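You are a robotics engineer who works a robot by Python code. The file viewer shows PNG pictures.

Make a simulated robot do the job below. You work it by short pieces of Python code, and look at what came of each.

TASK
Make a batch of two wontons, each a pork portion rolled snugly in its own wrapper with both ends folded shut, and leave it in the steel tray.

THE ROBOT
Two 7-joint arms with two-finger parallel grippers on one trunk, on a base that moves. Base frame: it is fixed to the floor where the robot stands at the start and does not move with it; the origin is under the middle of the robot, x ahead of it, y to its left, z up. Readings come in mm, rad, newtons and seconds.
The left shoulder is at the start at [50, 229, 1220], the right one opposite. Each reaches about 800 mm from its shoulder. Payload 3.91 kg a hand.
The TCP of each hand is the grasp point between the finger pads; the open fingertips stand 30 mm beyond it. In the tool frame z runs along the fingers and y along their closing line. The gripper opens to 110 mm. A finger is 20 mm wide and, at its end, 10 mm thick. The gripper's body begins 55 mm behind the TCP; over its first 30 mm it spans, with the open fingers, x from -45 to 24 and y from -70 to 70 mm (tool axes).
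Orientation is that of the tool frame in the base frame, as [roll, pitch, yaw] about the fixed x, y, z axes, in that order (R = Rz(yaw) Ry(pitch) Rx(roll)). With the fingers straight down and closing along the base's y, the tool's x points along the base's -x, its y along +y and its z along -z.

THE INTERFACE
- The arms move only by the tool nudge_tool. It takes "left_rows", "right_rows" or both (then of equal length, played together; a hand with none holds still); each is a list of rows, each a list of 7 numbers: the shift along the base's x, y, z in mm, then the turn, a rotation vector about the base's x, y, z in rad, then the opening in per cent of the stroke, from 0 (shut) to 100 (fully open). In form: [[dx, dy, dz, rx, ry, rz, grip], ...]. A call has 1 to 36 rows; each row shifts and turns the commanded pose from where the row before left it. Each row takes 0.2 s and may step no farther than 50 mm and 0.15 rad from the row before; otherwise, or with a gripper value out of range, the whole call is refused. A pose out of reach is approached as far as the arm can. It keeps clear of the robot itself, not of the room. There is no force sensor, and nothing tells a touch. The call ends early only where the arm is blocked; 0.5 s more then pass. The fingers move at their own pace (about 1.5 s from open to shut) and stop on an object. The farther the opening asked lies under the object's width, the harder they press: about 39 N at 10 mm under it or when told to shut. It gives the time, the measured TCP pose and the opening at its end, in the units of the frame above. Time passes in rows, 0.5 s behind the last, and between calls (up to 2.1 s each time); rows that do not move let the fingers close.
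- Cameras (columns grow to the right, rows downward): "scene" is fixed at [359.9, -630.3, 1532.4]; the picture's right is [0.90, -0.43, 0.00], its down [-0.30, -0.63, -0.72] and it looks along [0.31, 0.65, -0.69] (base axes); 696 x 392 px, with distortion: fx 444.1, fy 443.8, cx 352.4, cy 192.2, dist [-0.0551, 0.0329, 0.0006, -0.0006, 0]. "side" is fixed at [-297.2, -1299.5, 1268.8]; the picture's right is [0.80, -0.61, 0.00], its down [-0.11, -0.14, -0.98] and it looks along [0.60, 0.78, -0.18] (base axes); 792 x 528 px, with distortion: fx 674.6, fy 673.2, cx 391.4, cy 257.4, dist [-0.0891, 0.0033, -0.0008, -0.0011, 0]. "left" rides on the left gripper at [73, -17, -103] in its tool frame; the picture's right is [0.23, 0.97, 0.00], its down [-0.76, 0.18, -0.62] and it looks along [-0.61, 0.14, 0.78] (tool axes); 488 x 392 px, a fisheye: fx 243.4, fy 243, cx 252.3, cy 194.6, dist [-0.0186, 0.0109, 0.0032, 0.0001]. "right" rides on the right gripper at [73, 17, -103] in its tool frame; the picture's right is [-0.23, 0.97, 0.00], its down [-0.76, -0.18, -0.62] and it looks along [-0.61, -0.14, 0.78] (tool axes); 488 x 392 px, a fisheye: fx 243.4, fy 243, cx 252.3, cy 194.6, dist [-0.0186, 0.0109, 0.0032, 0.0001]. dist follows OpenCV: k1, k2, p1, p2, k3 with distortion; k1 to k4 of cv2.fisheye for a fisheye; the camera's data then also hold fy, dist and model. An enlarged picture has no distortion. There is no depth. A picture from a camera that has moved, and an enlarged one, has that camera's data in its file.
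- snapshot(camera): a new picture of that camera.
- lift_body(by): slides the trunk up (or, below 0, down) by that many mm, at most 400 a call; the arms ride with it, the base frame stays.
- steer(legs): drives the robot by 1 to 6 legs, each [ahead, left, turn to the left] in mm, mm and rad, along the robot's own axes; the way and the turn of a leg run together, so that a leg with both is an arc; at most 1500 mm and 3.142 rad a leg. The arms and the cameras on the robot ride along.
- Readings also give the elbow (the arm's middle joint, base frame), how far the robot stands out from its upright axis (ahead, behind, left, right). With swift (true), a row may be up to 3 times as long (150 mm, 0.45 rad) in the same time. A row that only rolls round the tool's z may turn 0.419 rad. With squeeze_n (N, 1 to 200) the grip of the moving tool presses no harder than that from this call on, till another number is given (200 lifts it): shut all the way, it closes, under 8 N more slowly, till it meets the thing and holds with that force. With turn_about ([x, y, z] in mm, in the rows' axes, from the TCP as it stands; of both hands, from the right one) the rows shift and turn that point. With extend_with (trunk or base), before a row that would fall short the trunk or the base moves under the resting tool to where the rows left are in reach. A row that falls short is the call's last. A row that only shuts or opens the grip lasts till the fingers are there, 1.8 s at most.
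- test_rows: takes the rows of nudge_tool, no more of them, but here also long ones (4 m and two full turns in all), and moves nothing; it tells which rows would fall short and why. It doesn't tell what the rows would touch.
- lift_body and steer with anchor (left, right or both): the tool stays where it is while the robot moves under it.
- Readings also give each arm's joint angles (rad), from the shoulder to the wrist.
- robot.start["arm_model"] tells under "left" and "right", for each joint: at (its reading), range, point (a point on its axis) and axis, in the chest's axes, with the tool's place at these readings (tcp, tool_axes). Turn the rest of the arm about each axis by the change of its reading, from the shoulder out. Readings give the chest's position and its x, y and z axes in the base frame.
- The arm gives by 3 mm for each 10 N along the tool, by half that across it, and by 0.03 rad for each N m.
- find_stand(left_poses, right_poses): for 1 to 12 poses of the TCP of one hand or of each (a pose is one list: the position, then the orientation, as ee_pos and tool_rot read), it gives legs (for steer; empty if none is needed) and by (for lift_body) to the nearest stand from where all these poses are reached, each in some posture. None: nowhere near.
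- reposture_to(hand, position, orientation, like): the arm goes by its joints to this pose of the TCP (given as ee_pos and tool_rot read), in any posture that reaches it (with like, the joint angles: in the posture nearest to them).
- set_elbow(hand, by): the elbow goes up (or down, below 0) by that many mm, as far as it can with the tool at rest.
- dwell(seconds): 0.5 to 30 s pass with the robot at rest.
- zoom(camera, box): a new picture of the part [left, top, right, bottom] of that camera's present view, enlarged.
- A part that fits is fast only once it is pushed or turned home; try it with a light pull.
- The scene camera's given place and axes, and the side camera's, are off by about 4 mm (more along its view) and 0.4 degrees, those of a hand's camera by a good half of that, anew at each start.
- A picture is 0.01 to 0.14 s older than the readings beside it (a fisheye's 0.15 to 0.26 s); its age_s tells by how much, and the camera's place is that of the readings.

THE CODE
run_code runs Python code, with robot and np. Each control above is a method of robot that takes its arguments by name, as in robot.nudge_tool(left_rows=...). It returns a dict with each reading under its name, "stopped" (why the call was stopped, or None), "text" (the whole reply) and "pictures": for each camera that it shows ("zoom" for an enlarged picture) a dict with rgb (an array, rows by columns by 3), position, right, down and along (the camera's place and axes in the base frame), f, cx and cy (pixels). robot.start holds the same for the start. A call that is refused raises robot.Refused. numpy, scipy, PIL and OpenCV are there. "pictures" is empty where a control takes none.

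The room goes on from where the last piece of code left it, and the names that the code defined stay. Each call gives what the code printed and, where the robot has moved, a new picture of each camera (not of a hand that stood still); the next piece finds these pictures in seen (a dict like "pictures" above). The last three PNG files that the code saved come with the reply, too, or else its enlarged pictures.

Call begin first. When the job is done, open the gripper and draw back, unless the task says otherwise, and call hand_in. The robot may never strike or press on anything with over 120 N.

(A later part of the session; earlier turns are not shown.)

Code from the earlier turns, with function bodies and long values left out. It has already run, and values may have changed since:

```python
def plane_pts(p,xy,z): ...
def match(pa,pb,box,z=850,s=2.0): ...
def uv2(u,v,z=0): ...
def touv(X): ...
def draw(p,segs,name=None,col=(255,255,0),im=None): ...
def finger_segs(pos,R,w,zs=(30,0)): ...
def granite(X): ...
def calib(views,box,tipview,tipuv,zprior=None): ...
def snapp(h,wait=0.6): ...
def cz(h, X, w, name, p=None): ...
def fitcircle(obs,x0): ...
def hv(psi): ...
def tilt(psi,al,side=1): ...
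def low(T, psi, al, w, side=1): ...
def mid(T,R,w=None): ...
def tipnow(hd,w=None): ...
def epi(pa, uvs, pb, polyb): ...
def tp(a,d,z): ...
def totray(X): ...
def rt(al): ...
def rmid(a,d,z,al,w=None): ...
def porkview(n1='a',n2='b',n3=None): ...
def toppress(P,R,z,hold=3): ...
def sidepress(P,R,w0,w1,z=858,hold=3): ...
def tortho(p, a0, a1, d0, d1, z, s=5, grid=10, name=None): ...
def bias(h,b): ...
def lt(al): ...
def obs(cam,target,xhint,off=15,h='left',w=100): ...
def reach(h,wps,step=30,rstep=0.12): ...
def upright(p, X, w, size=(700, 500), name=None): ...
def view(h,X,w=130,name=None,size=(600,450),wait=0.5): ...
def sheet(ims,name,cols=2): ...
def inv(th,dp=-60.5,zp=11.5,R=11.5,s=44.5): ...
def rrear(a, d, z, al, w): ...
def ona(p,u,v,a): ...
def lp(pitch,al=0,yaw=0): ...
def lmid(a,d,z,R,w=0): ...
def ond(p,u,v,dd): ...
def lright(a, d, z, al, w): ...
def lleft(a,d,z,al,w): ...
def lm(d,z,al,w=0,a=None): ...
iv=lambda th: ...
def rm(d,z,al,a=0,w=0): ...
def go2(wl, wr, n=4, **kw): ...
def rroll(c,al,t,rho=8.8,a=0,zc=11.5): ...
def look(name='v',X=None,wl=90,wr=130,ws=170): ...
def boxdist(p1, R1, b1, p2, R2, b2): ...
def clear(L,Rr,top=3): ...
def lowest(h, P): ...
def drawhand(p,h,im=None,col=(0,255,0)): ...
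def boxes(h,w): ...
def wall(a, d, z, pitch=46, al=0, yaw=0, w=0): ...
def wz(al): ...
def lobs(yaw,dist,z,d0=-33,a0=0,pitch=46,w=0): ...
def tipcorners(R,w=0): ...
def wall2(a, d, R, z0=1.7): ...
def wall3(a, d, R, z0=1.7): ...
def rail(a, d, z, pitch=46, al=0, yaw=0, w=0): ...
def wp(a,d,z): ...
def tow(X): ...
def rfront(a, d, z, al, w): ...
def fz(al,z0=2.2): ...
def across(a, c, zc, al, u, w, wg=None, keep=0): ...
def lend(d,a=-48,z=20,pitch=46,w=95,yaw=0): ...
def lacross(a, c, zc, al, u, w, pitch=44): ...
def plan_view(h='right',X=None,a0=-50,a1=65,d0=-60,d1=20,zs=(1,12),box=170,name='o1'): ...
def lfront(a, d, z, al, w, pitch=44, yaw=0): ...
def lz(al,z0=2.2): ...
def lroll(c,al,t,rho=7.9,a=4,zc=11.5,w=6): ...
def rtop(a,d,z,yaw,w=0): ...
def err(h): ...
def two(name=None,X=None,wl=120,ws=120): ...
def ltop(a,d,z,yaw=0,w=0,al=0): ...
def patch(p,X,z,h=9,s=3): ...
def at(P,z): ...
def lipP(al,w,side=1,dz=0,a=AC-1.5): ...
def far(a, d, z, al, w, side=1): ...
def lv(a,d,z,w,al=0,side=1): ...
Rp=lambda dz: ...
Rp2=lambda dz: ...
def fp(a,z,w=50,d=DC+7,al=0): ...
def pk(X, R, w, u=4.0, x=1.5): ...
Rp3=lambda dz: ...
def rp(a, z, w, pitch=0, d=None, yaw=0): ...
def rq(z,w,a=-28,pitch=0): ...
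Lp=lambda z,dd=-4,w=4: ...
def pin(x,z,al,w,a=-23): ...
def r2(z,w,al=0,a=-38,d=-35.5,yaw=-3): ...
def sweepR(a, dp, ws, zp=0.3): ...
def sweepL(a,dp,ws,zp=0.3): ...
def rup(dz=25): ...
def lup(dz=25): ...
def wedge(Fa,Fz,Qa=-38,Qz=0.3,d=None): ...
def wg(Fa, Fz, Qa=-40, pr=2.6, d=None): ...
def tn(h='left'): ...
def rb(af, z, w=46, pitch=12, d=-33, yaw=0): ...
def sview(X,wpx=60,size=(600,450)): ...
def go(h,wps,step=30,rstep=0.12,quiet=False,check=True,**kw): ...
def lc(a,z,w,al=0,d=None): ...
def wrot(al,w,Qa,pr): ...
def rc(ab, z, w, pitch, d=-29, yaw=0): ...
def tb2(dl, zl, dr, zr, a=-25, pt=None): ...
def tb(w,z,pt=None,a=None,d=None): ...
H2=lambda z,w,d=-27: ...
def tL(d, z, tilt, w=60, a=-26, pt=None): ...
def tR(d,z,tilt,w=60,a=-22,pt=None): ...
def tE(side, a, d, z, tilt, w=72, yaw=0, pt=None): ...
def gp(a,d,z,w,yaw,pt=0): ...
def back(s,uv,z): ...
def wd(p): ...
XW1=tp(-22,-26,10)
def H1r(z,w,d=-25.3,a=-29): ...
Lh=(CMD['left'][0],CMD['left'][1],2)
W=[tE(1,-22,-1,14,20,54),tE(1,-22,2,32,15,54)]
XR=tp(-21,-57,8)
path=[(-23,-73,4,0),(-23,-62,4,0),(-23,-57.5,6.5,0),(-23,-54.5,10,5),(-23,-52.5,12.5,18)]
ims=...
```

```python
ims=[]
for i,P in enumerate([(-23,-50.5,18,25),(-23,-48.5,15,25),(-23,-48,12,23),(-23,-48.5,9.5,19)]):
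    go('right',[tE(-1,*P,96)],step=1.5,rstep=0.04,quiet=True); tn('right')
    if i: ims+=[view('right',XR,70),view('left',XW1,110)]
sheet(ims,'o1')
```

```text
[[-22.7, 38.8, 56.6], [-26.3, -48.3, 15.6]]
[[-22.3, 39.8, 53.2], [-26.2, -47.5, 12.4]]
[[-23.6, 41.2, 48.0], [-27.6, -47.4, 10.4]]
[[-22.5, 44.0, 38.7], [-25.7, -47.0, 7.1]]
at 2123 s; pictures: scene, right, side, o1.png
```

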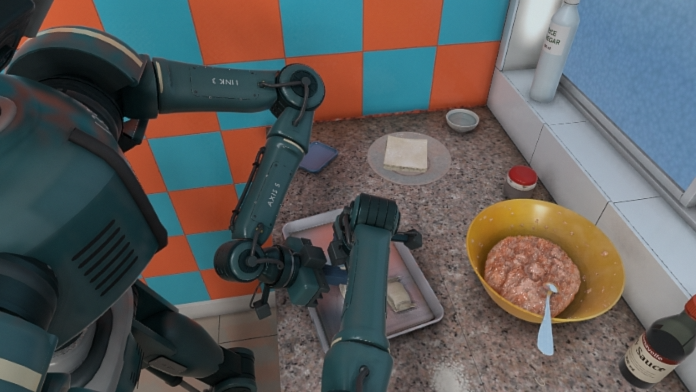

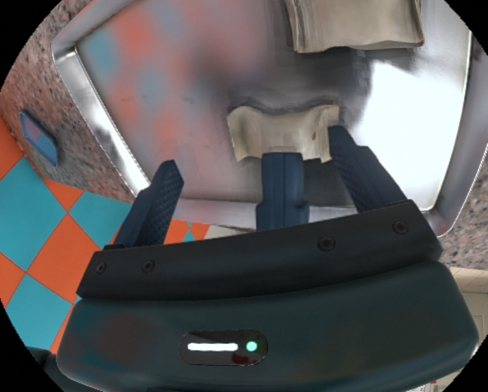

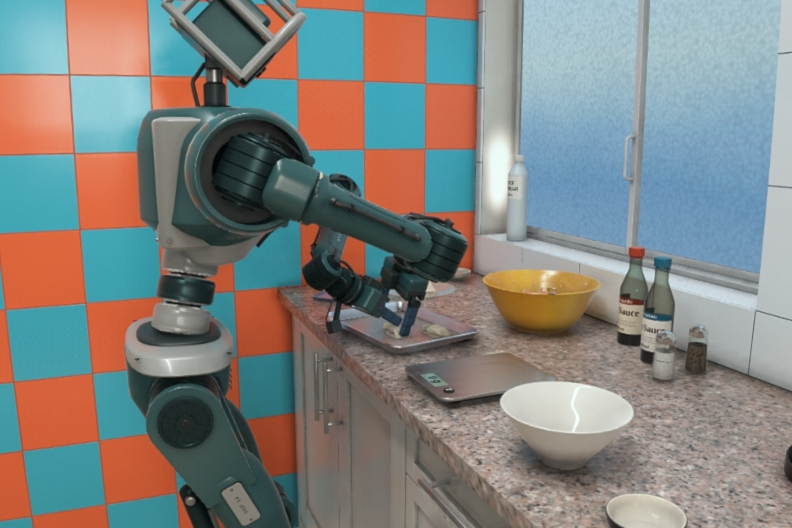

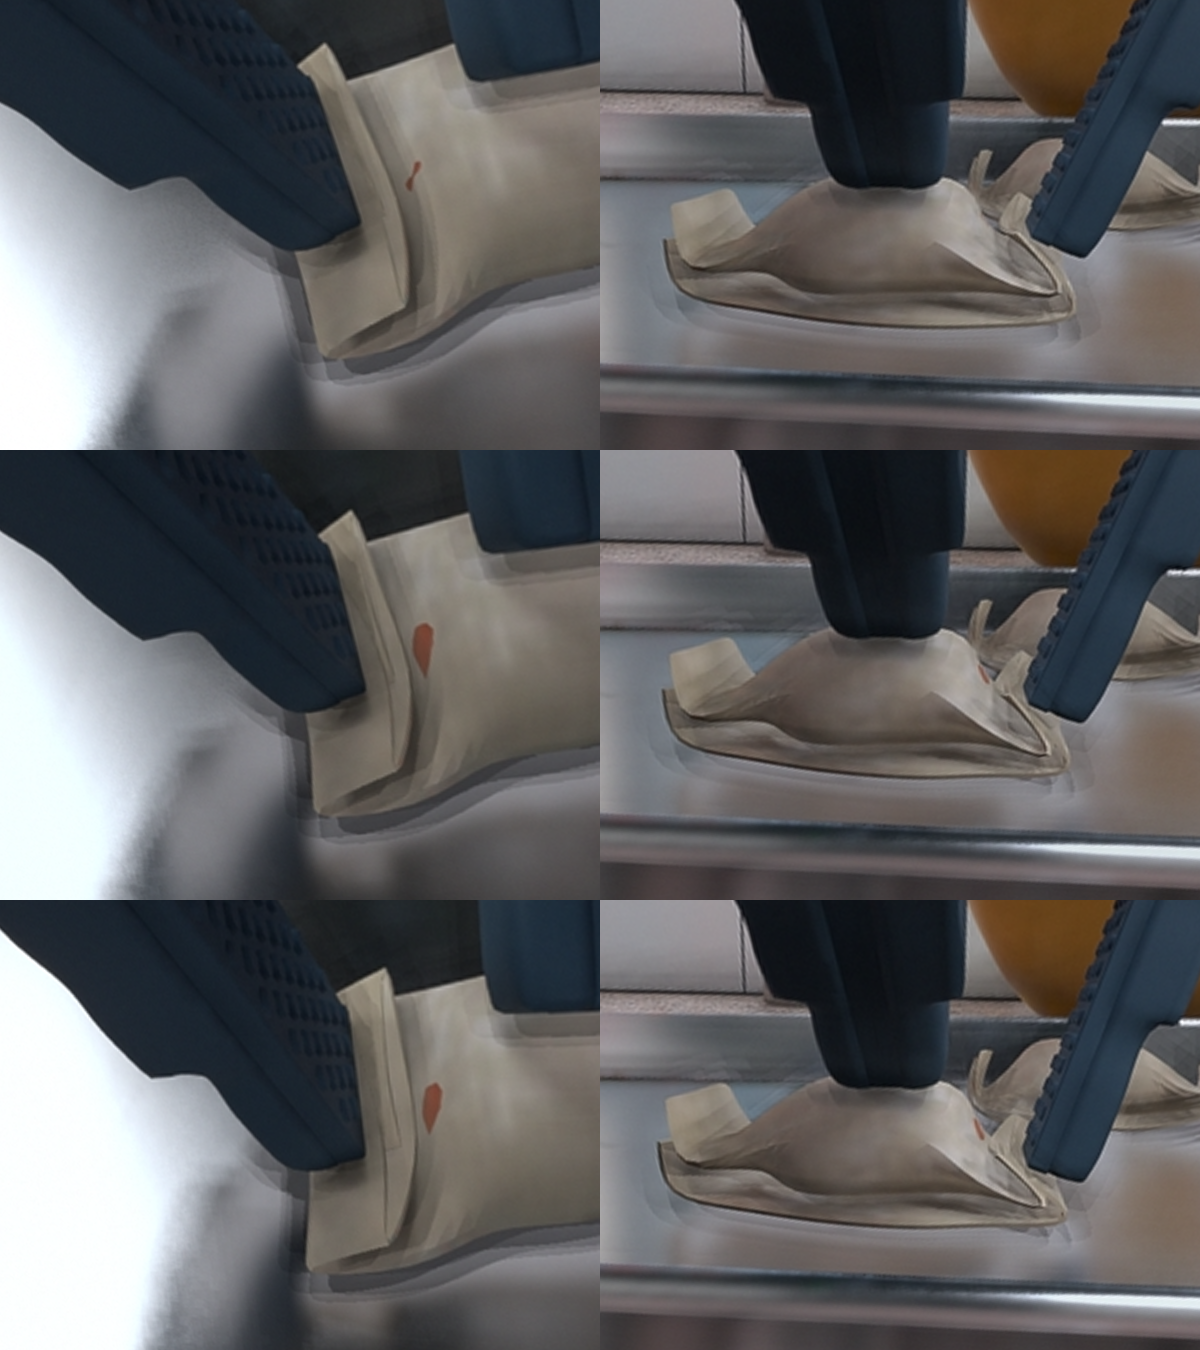

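```python
go('right',[tE(-1,-23,-50,7.3,13,96)],step=1.5,rstep=0.04,quiet=True); tn('right')
ims=[view('right',XR,70),view('left',XW1,110)]
go('right',[tE(-1,-23,-49,14,18,96),tE(-1,-23,-52,30,12,96),tb(96,42)],step=5,rstep=0.05,quiet=True)
go('left',[rail(-30,-25,30,54,0,0,2)],step=4,quiet=True)
go('left',[rail(-70,-25,36,52,0,0,2),rail(-70,-25,36,52,0,0,90)],step=15,quiet=True)
ims+=[view('right',XW1,110),view('left',XW1,110),sview(XW1,60)]
sheet(ims,'o1')
z=plan_view('right',a0=-55,a1=15,d0=-75,d1=25,zs=(4,14),box=190,name='o2')
```

```text
[[-23.5, 43.9, 27.8], [-26.0, -50.0, 6.3]]
cam [ 57. -45. 164.]
at 2132 s; pictures: scene, right, left, side, o1.png, o2.png
```

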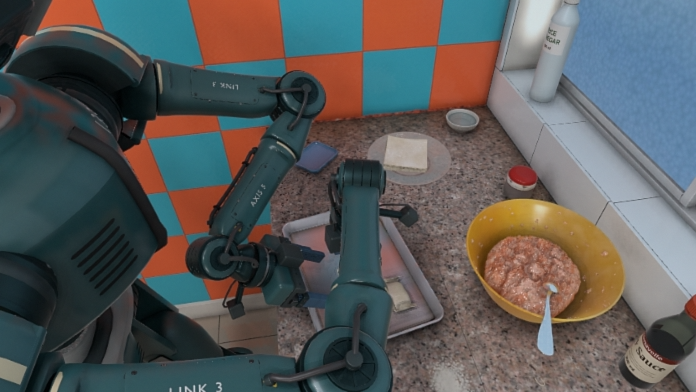

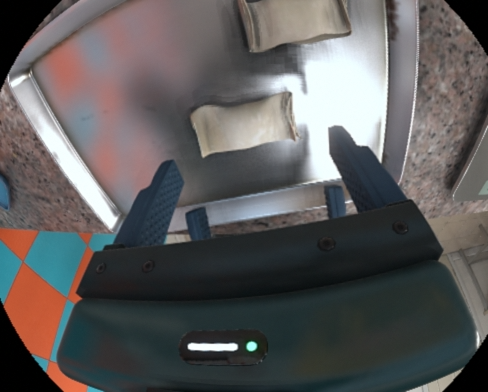

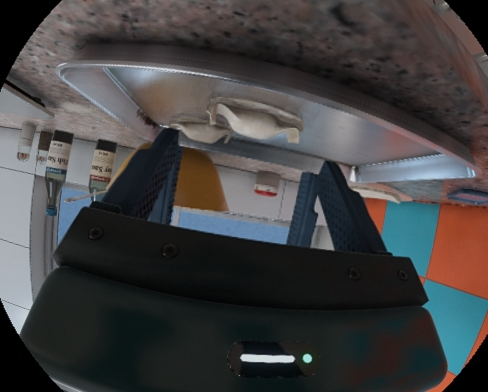

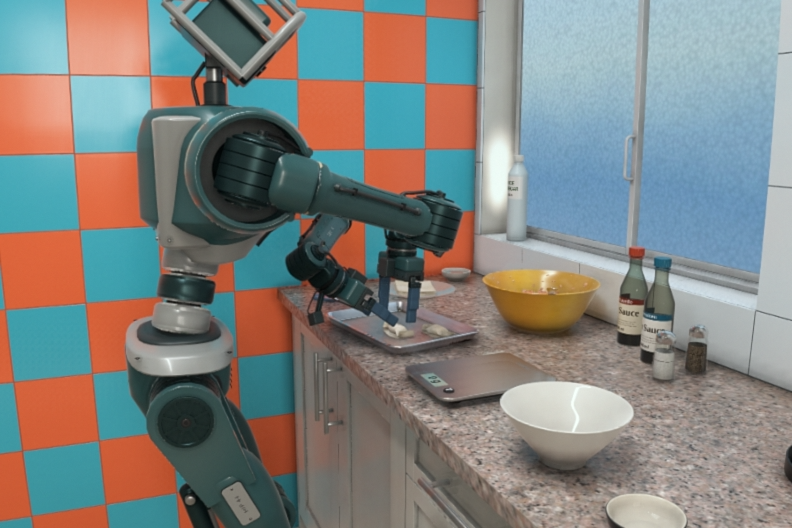

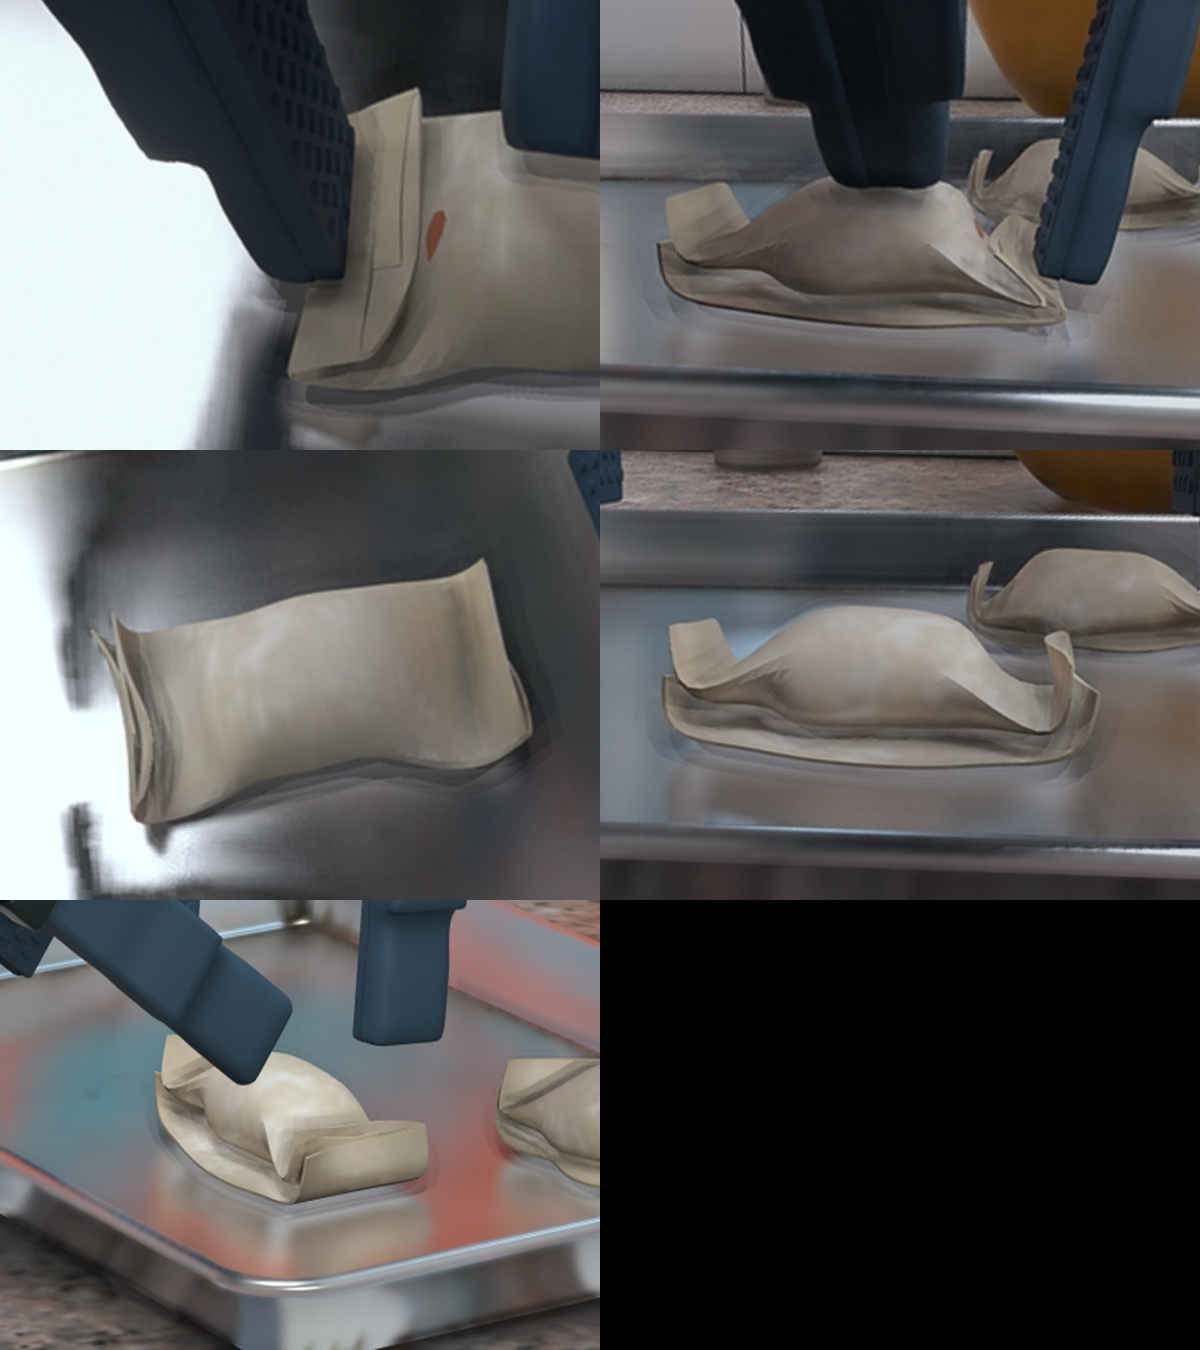

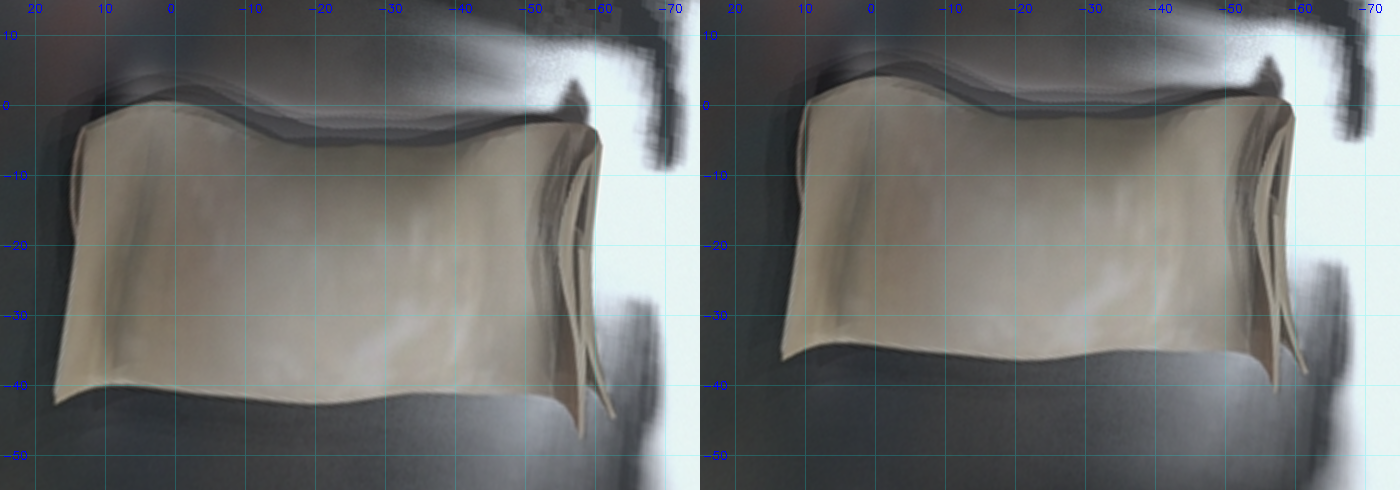

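```python
A2,D2,YW,PT=-19.5,-24.5,-2,12
Lh=rail(-23,-24.5,18.5,54,0,0,2)
print(clear(Lh,tb(86,5),2),clear(Lh,tb(50,6),2),clear(rail(-23,-24.5,30,54,0,0,2),tb(96,42),2))
go('right',[tb(86,30),tb(86,5.5)],step=8,rstep=0.06,quiet=True); tn('right')
print(clear(rail(-23,-24.5,30,54,0,0,2),tb(86,5.5),2),clear(rail(-70,-25,36,52,0,0,90),tb(86,5.5),2))
go('left',[rail(-70,-25,36,53,0,0,2)],step=10,quiet=True)
go('left',[rail(-23,-24.5,28,54,0,0,2)],step=10,quiet=True)
go('left',[Lh],step=2,quiet=True); tn('left')
ims=[view('right',XW1,110),view('left',XW1,110)]
go('right',[tb(75,5.5)],quiet=True)
go('right',[tb(66,5.5)],quiet=True); tn('right')
ims+=[view('right',XW1,110),view('left',XW1,110)]
sheet(ims,'o1')
```

```text
[(16.2, 'box', 'box'), (23.8, 'body', 'box')] [(7.7, 'fA', 'fB'), (10.6, 'fB', 'fA')] [(16.1, 'box', 'box'), (30.7, 'fA', 'tipB')]
[[-21.2, 20.2, 2.2], [-24.8, -66.3, 1.9]]
[(18.5, 'box', 'box'), (21.6, 'fB', 'box')] [(35.1, 'tipB', 'fA'), (38.5, 'tipA', 'fB')]
[[-12.3, -22.9, 25.2], [-12.3, -22.6, 25.2]]
[[-21.6, 10.2, 2.6], [-24.5, -55.9, 2.5]]
at 2147 s; pictures: scene, right, left, side, o1.png
```

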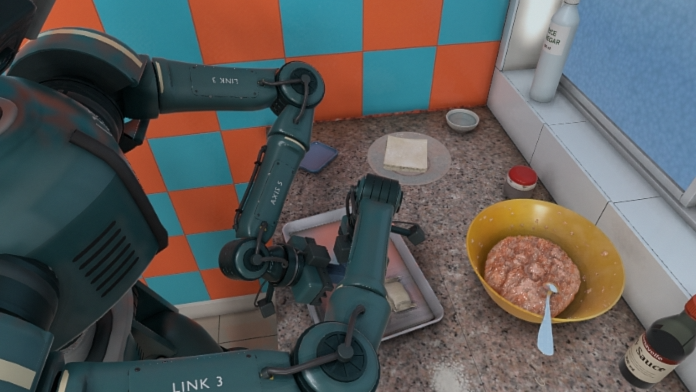

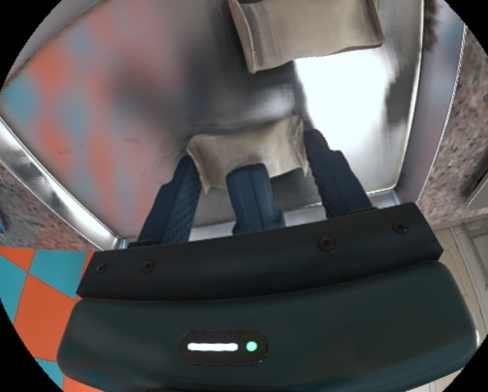

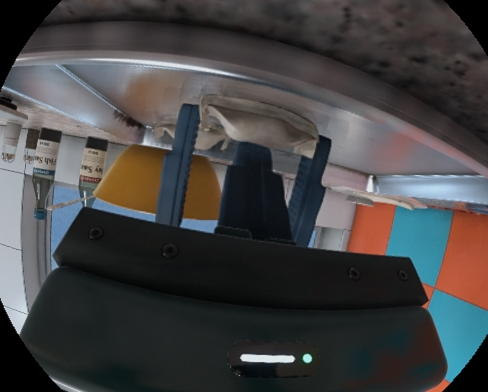

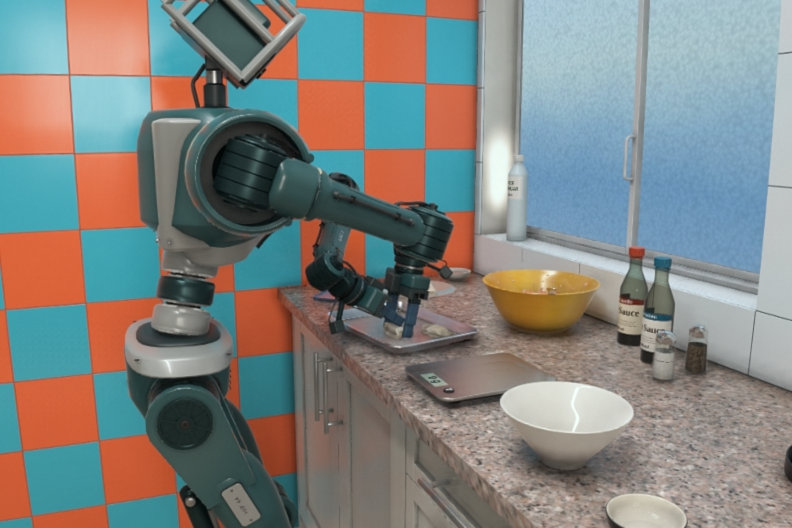

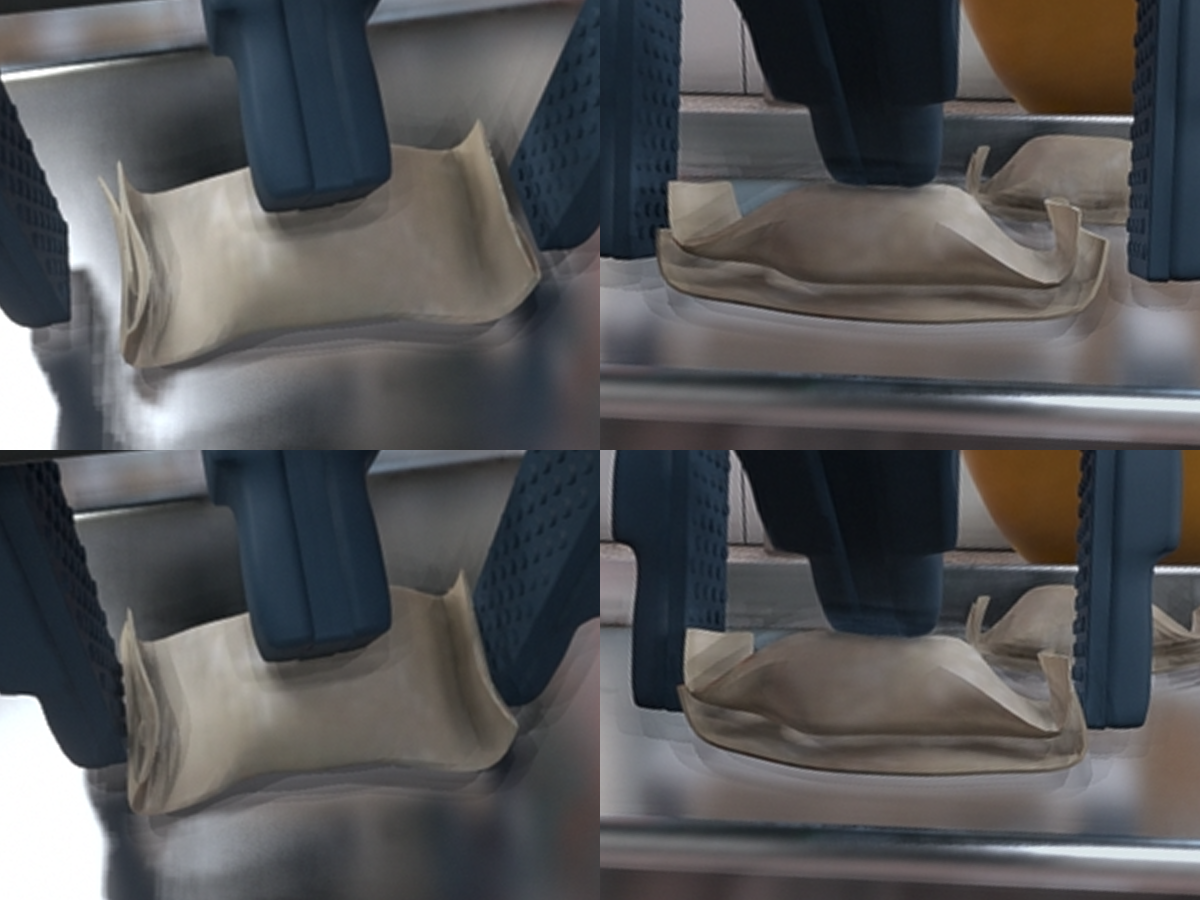

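```python
Lh=rail(-33,-24,17.5,54,0,0,2)
go('left',[Lh],step=1.5,quiet=True); tn('left')
ims=[view('right',XW1,110),view('left',XW1,110)]
sheet(ims,'o1')
```

```text
[[-22.7, -22.9, 25.8], [-22.7, -22.6, 25.8]]
at 2150 s; pictures: scene, left, side, o1.png
```

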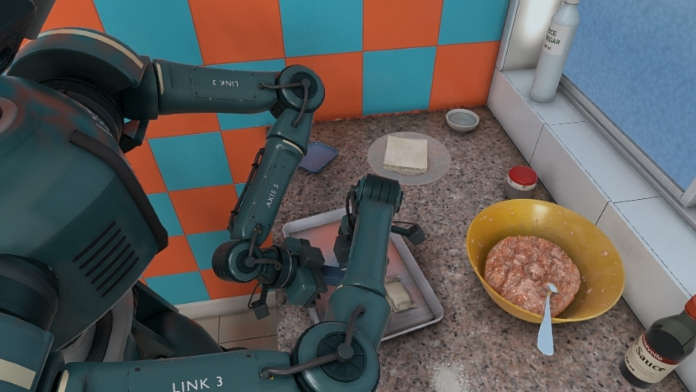

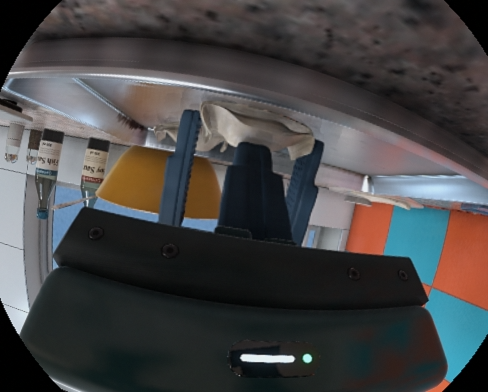

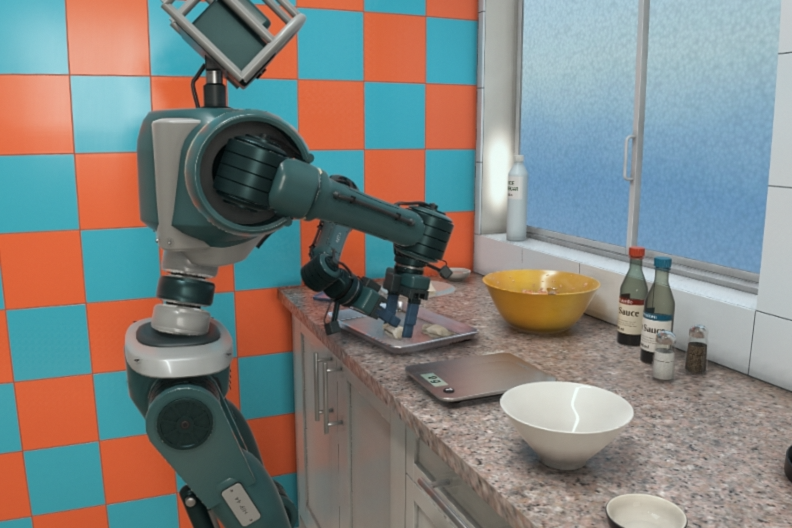

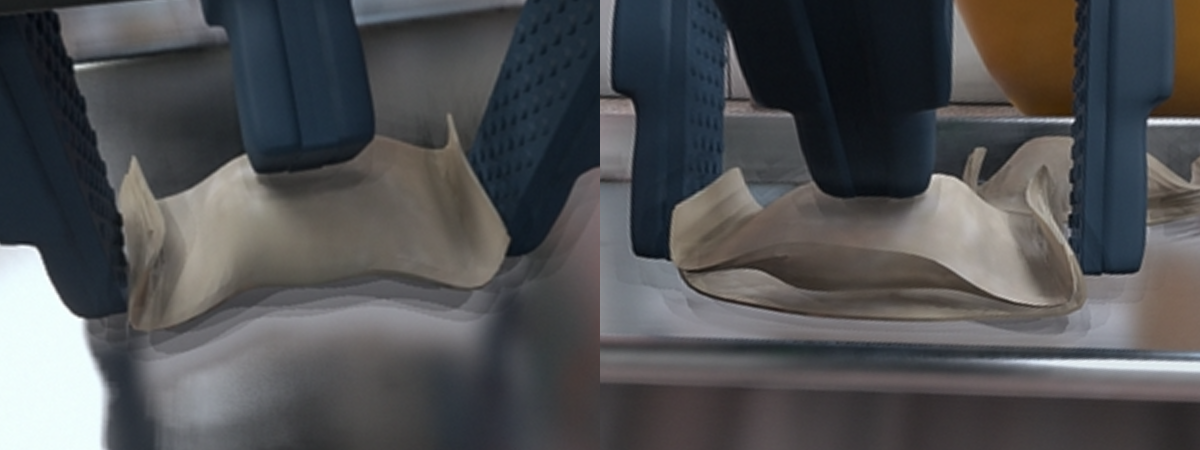

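```python
XL=tp(-36,8,8); XR=tp(-36,-54,8)
sheet([view('left',XL,45),view('left',XR,45),sview(XW1,50),view('right',tp(-22,6,10),60)],'o1')
```

```text
at 2151 s; pictures: scene, side, o1.png
```

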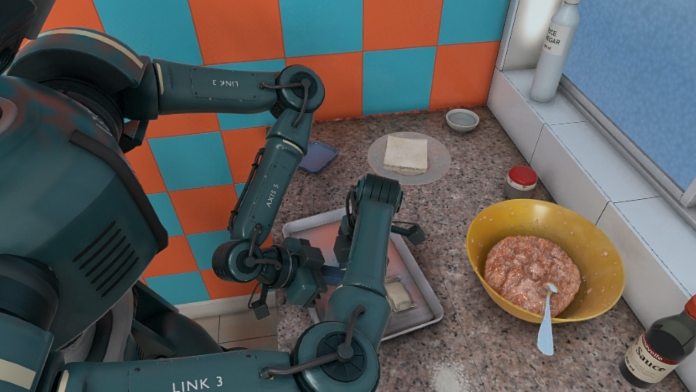

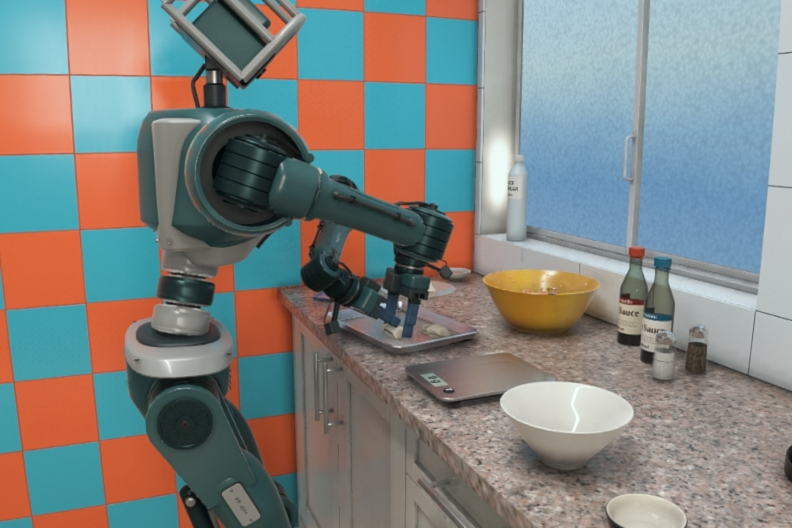

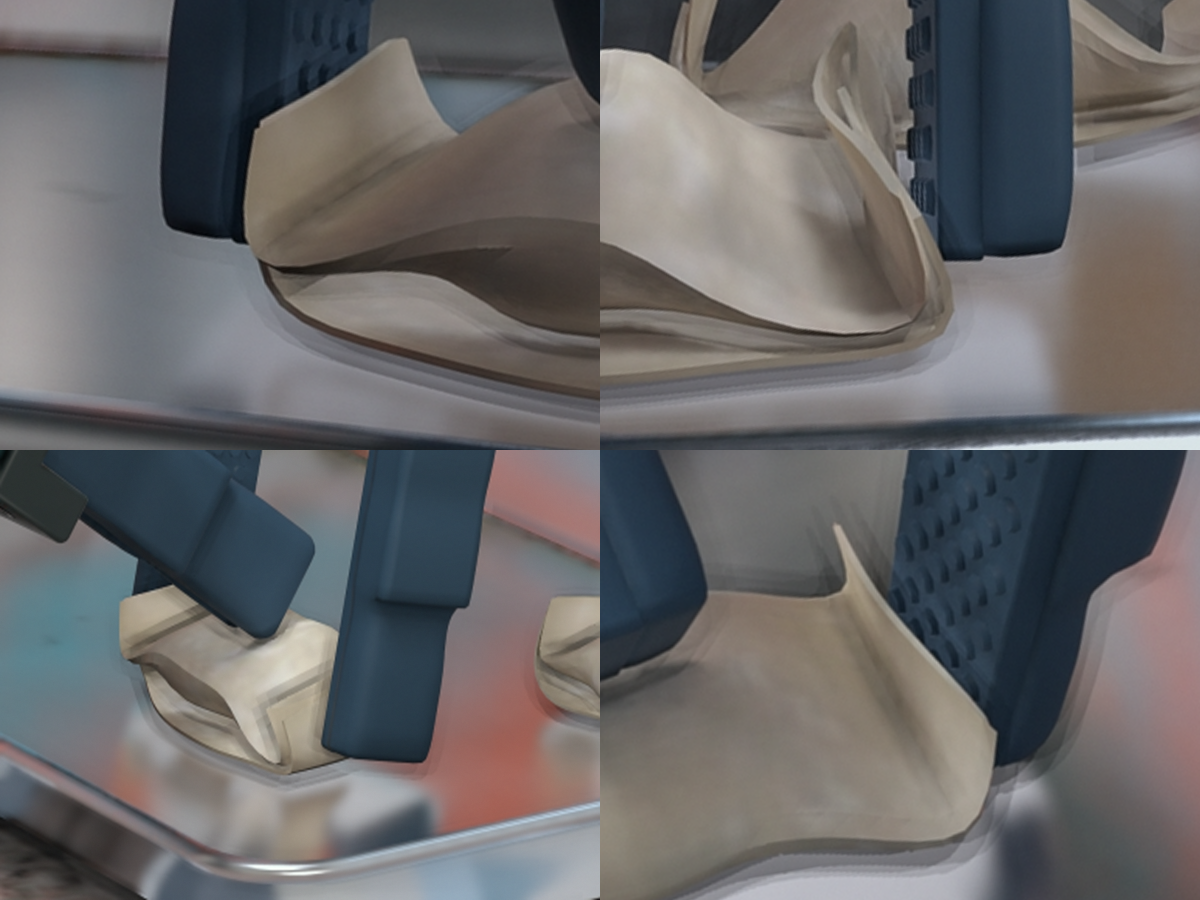

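```python
Lh=rail(-29.5,-24,18.5,54,0,0,2)
go('left',[Lh],step=1.5,quiet=True); tn('left')
sheet([view('left',XL,45),view('left',XW1,110),sview(XW1,50),view('right',XW1,110)],'o1')
```

```text
[[-17.8, -23.0, 26.6], [-17.8, -22.7, 26.6]]
at 2154 s; pictures: scene, left, side, o1.png
```

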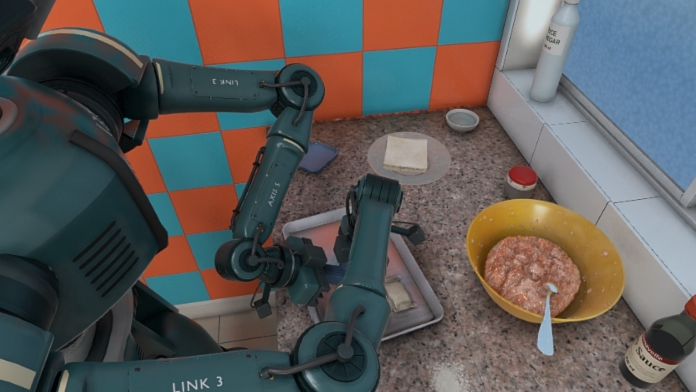

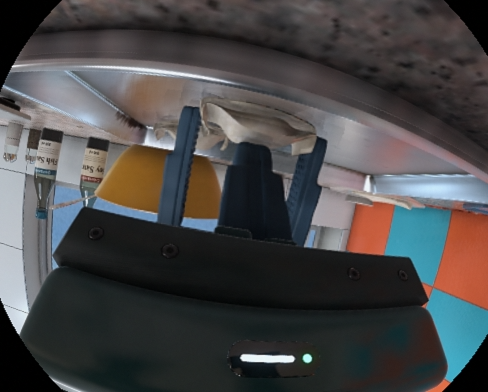

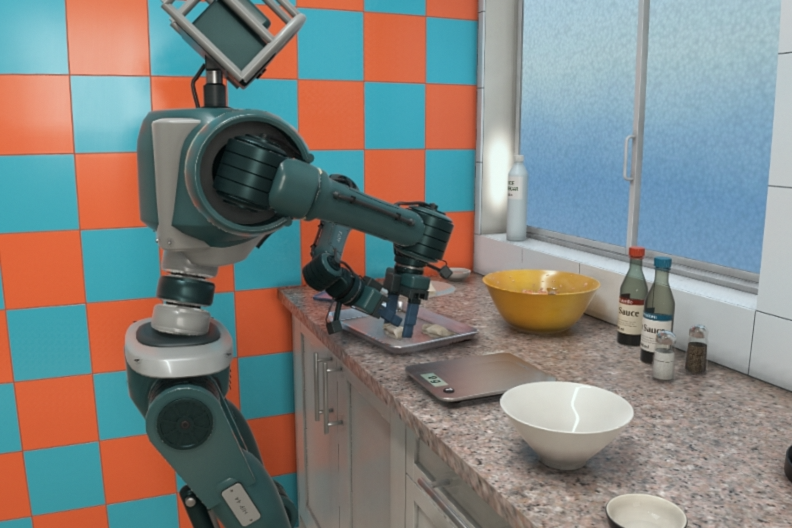

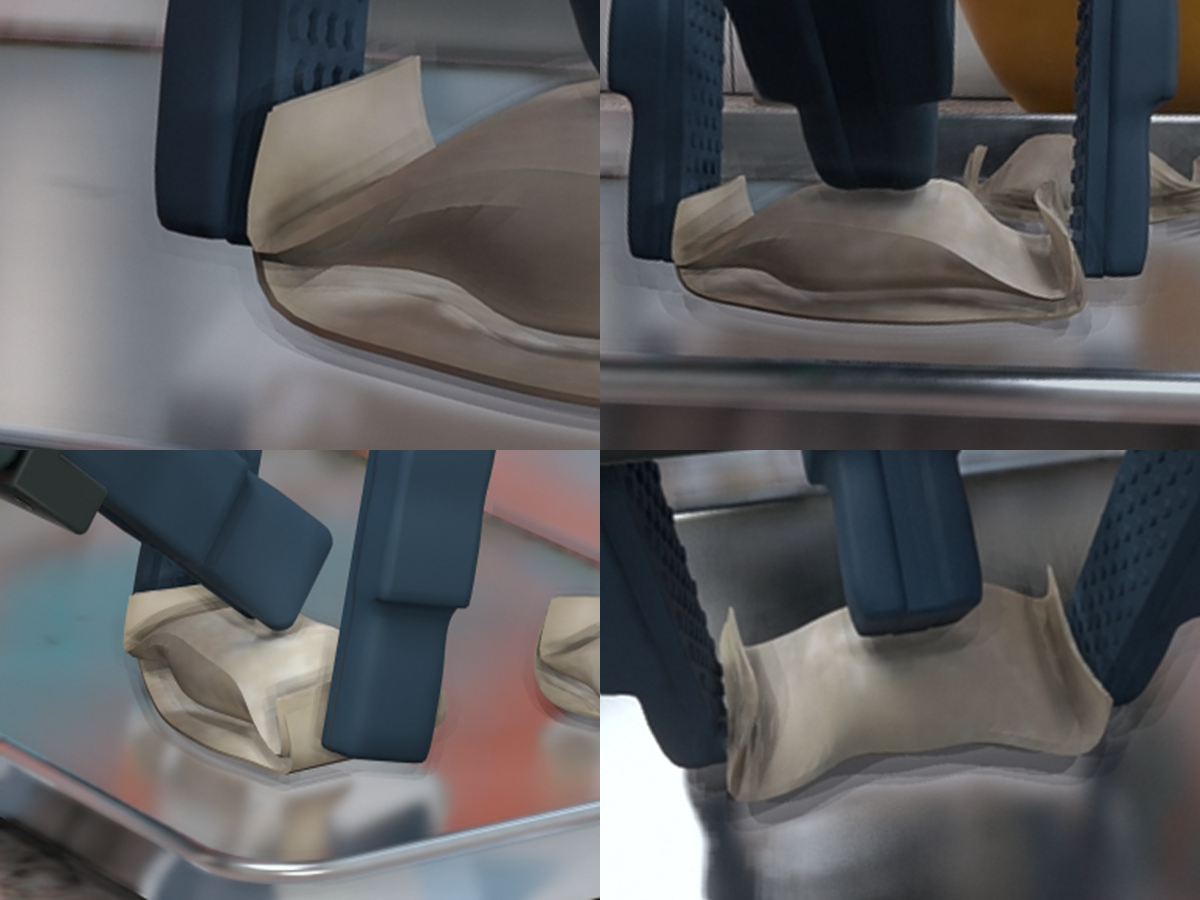

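```python
ims=[]
go('right',[tb(60,7)],step=1.5,quiet=True); tn('right')
ims+=[view('right',XW1,110),view('left',XW1,110)]
go('right',[tb(55,8)],step=1.5,quiet=True); tn('right')
ims+=[view('right',XW1,110),view('left',XW1,110)]
sheet(ims,'o1')
```

```text
[[-23.0, 5.8, 4.7], [-25.3, -51.7, 4.6]]
[[-23.2, 2.7, 6.1], [-25.4, -50.3, 6.0]]
at 2157 s; pictures: scene, right, side, o1.png
```

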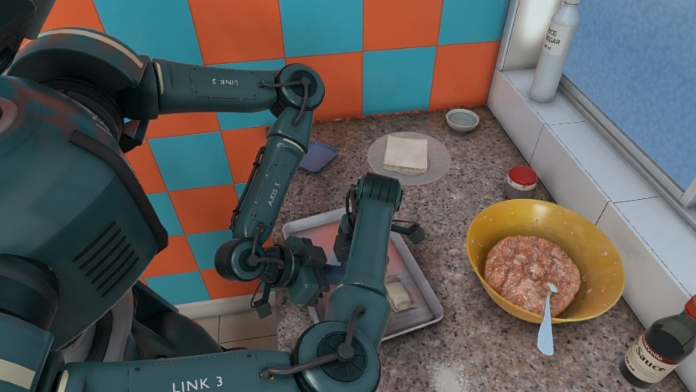

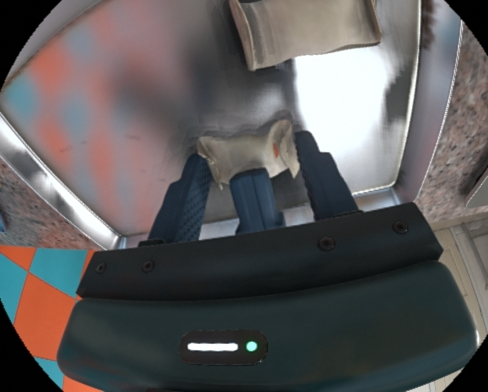

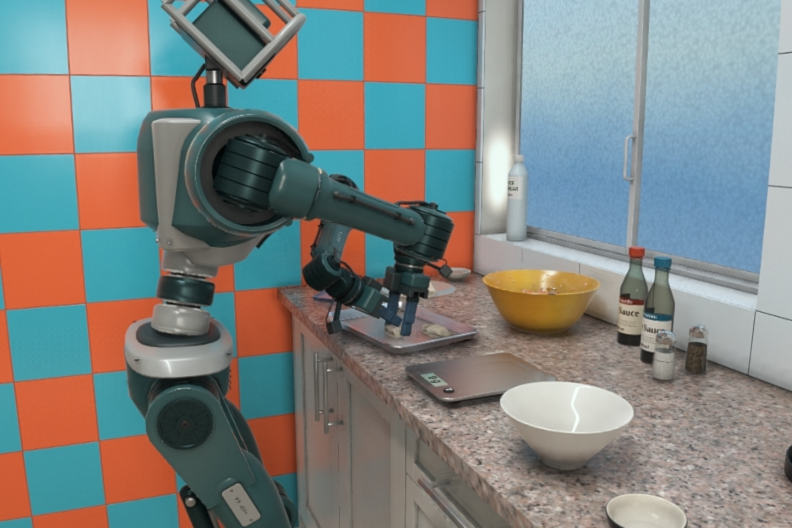

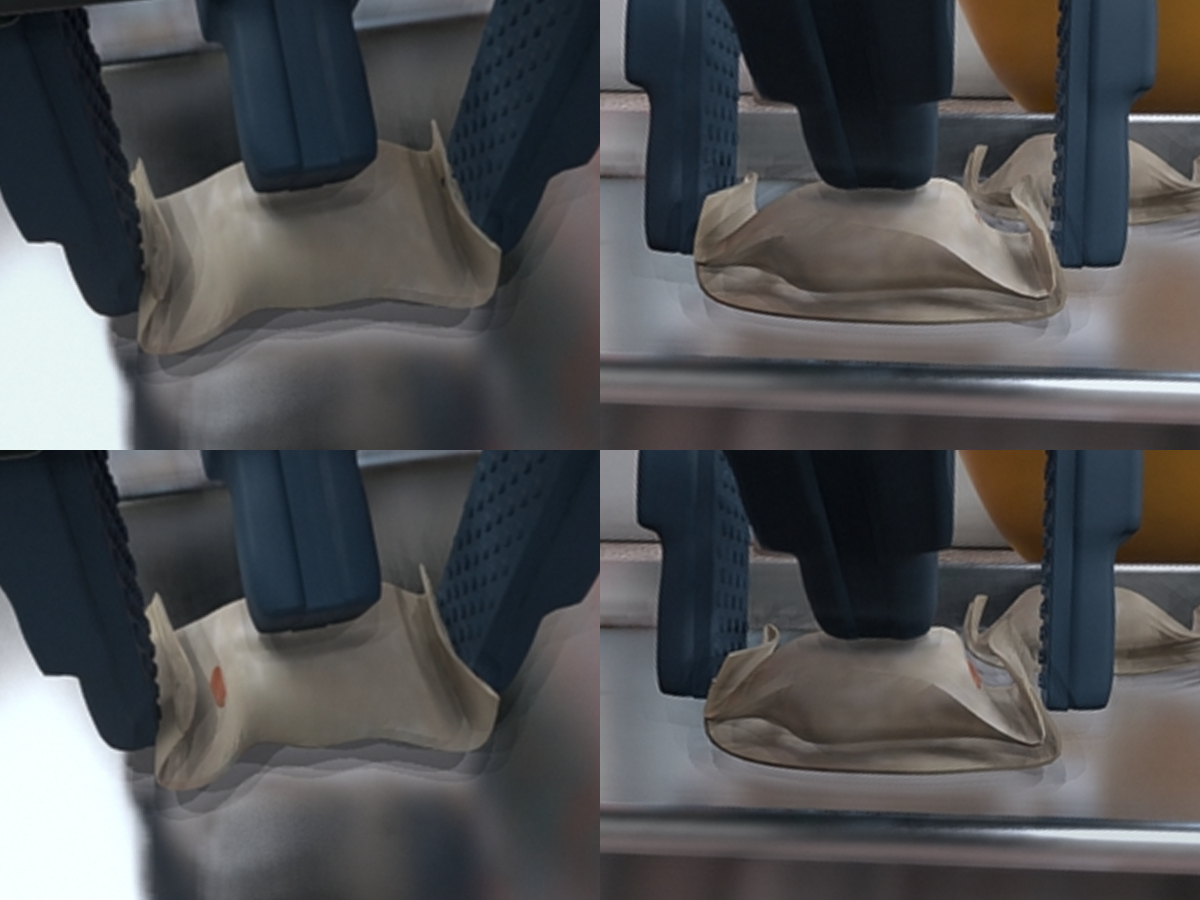

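```python
ims=[]
go('right',[tb(None,11.5)],step=1.5,quiet=True); tn('right')
ims+=[view('right',XW1,110),view('left',XW1,110)]
go('right',[tb(None,14.5)],step=1.5,quiet=True); tn('right')
ims+=[view('right',XW1,110),view('left',XW1,110)]
sheet(ims,'o1')
```

```text
[[-22.5, 5.3, 9.7], [-24.7, -49.9, 9.6]]
[[-23.3, 4.1, 12.4], [-25.6, -50.9, 12.3]]
at 2161 s; pictures: scene, right, side, o1.png
```

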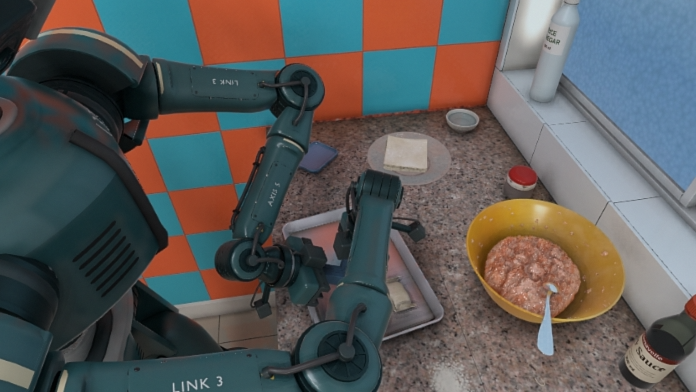

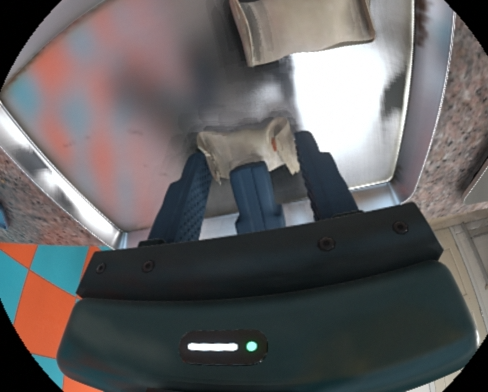

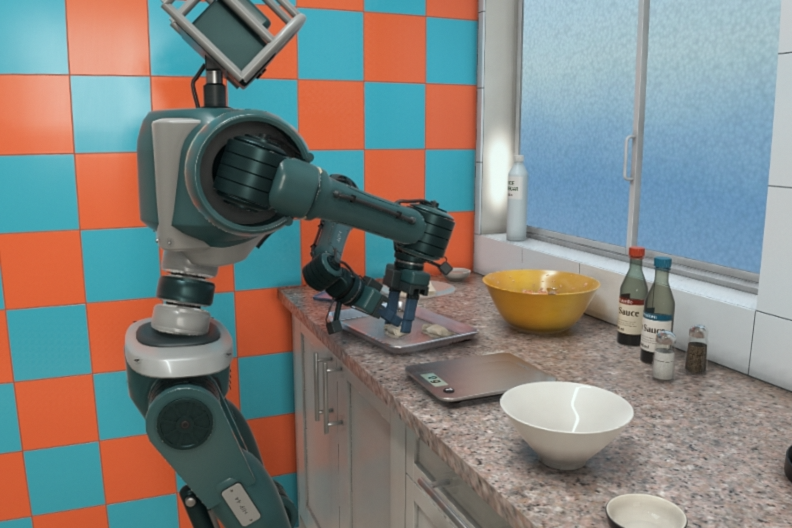

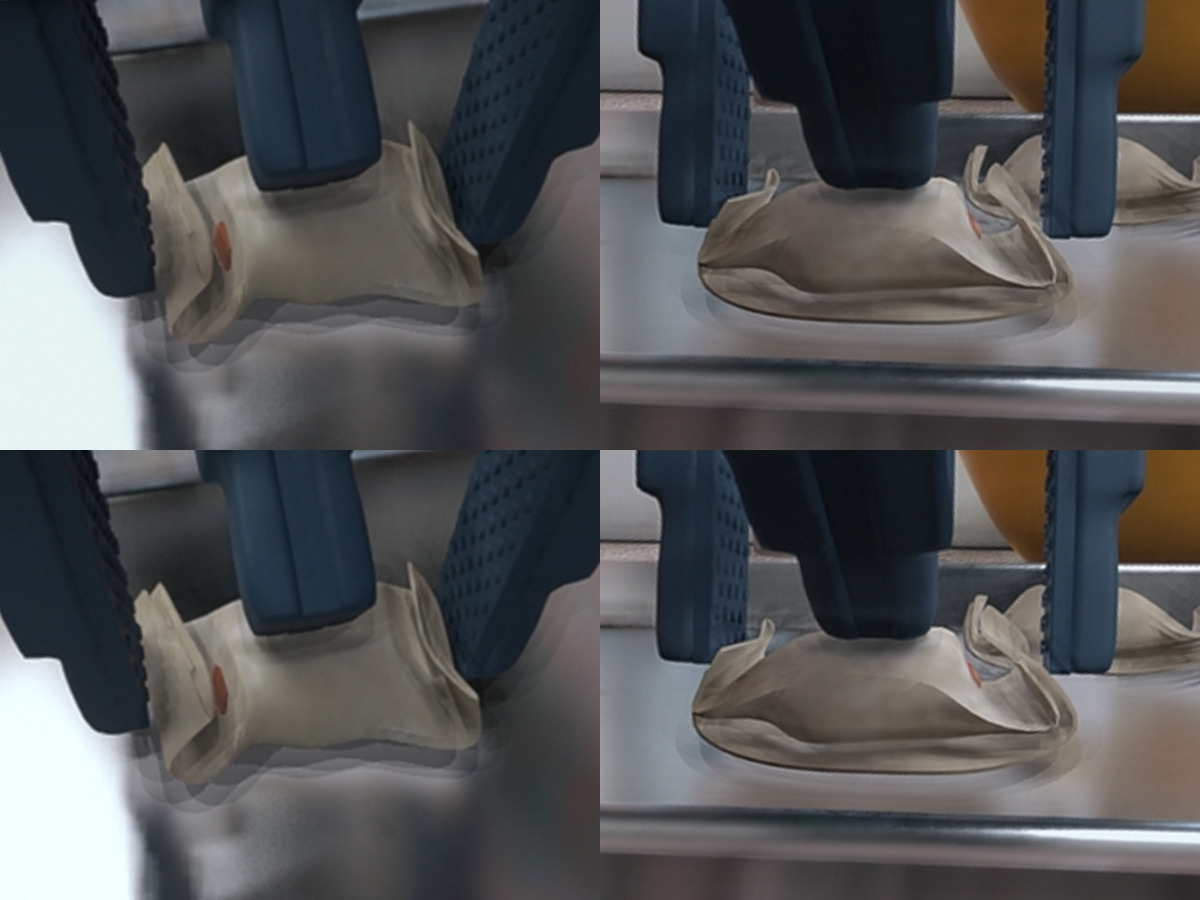

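```python
go('right',[tb(84,14.5)],quiet=True)
i0=view('left',XW1,110)
go('right',[tb(96,42)],step=8,quiet=True)
go('left',[rail(-30,-25,30,54,0,0,2)],step=3,quiet=True)
go('left',[rail(-70,-25,36,52,0,0,2),rail(-70,-25,36,52,0,0,90)],step=15,quiet=True)
PT=5
go('right',[tb(96,42)],step=8,rstep=0.05,quiet=True)
sheet([i0,view('left',XW1,110),view('right',XW1,110),sview(XW1,60)],'o1')
z=plan_view('right',a0=-55,a1=15,d0=-75,d1=25,zs=(4,14),box=190,name='o2')
```

```text
cam [ 58. -46. 166.]
at 2169 s; pictures: scene, right, left, side, o1.png, o2.png
```

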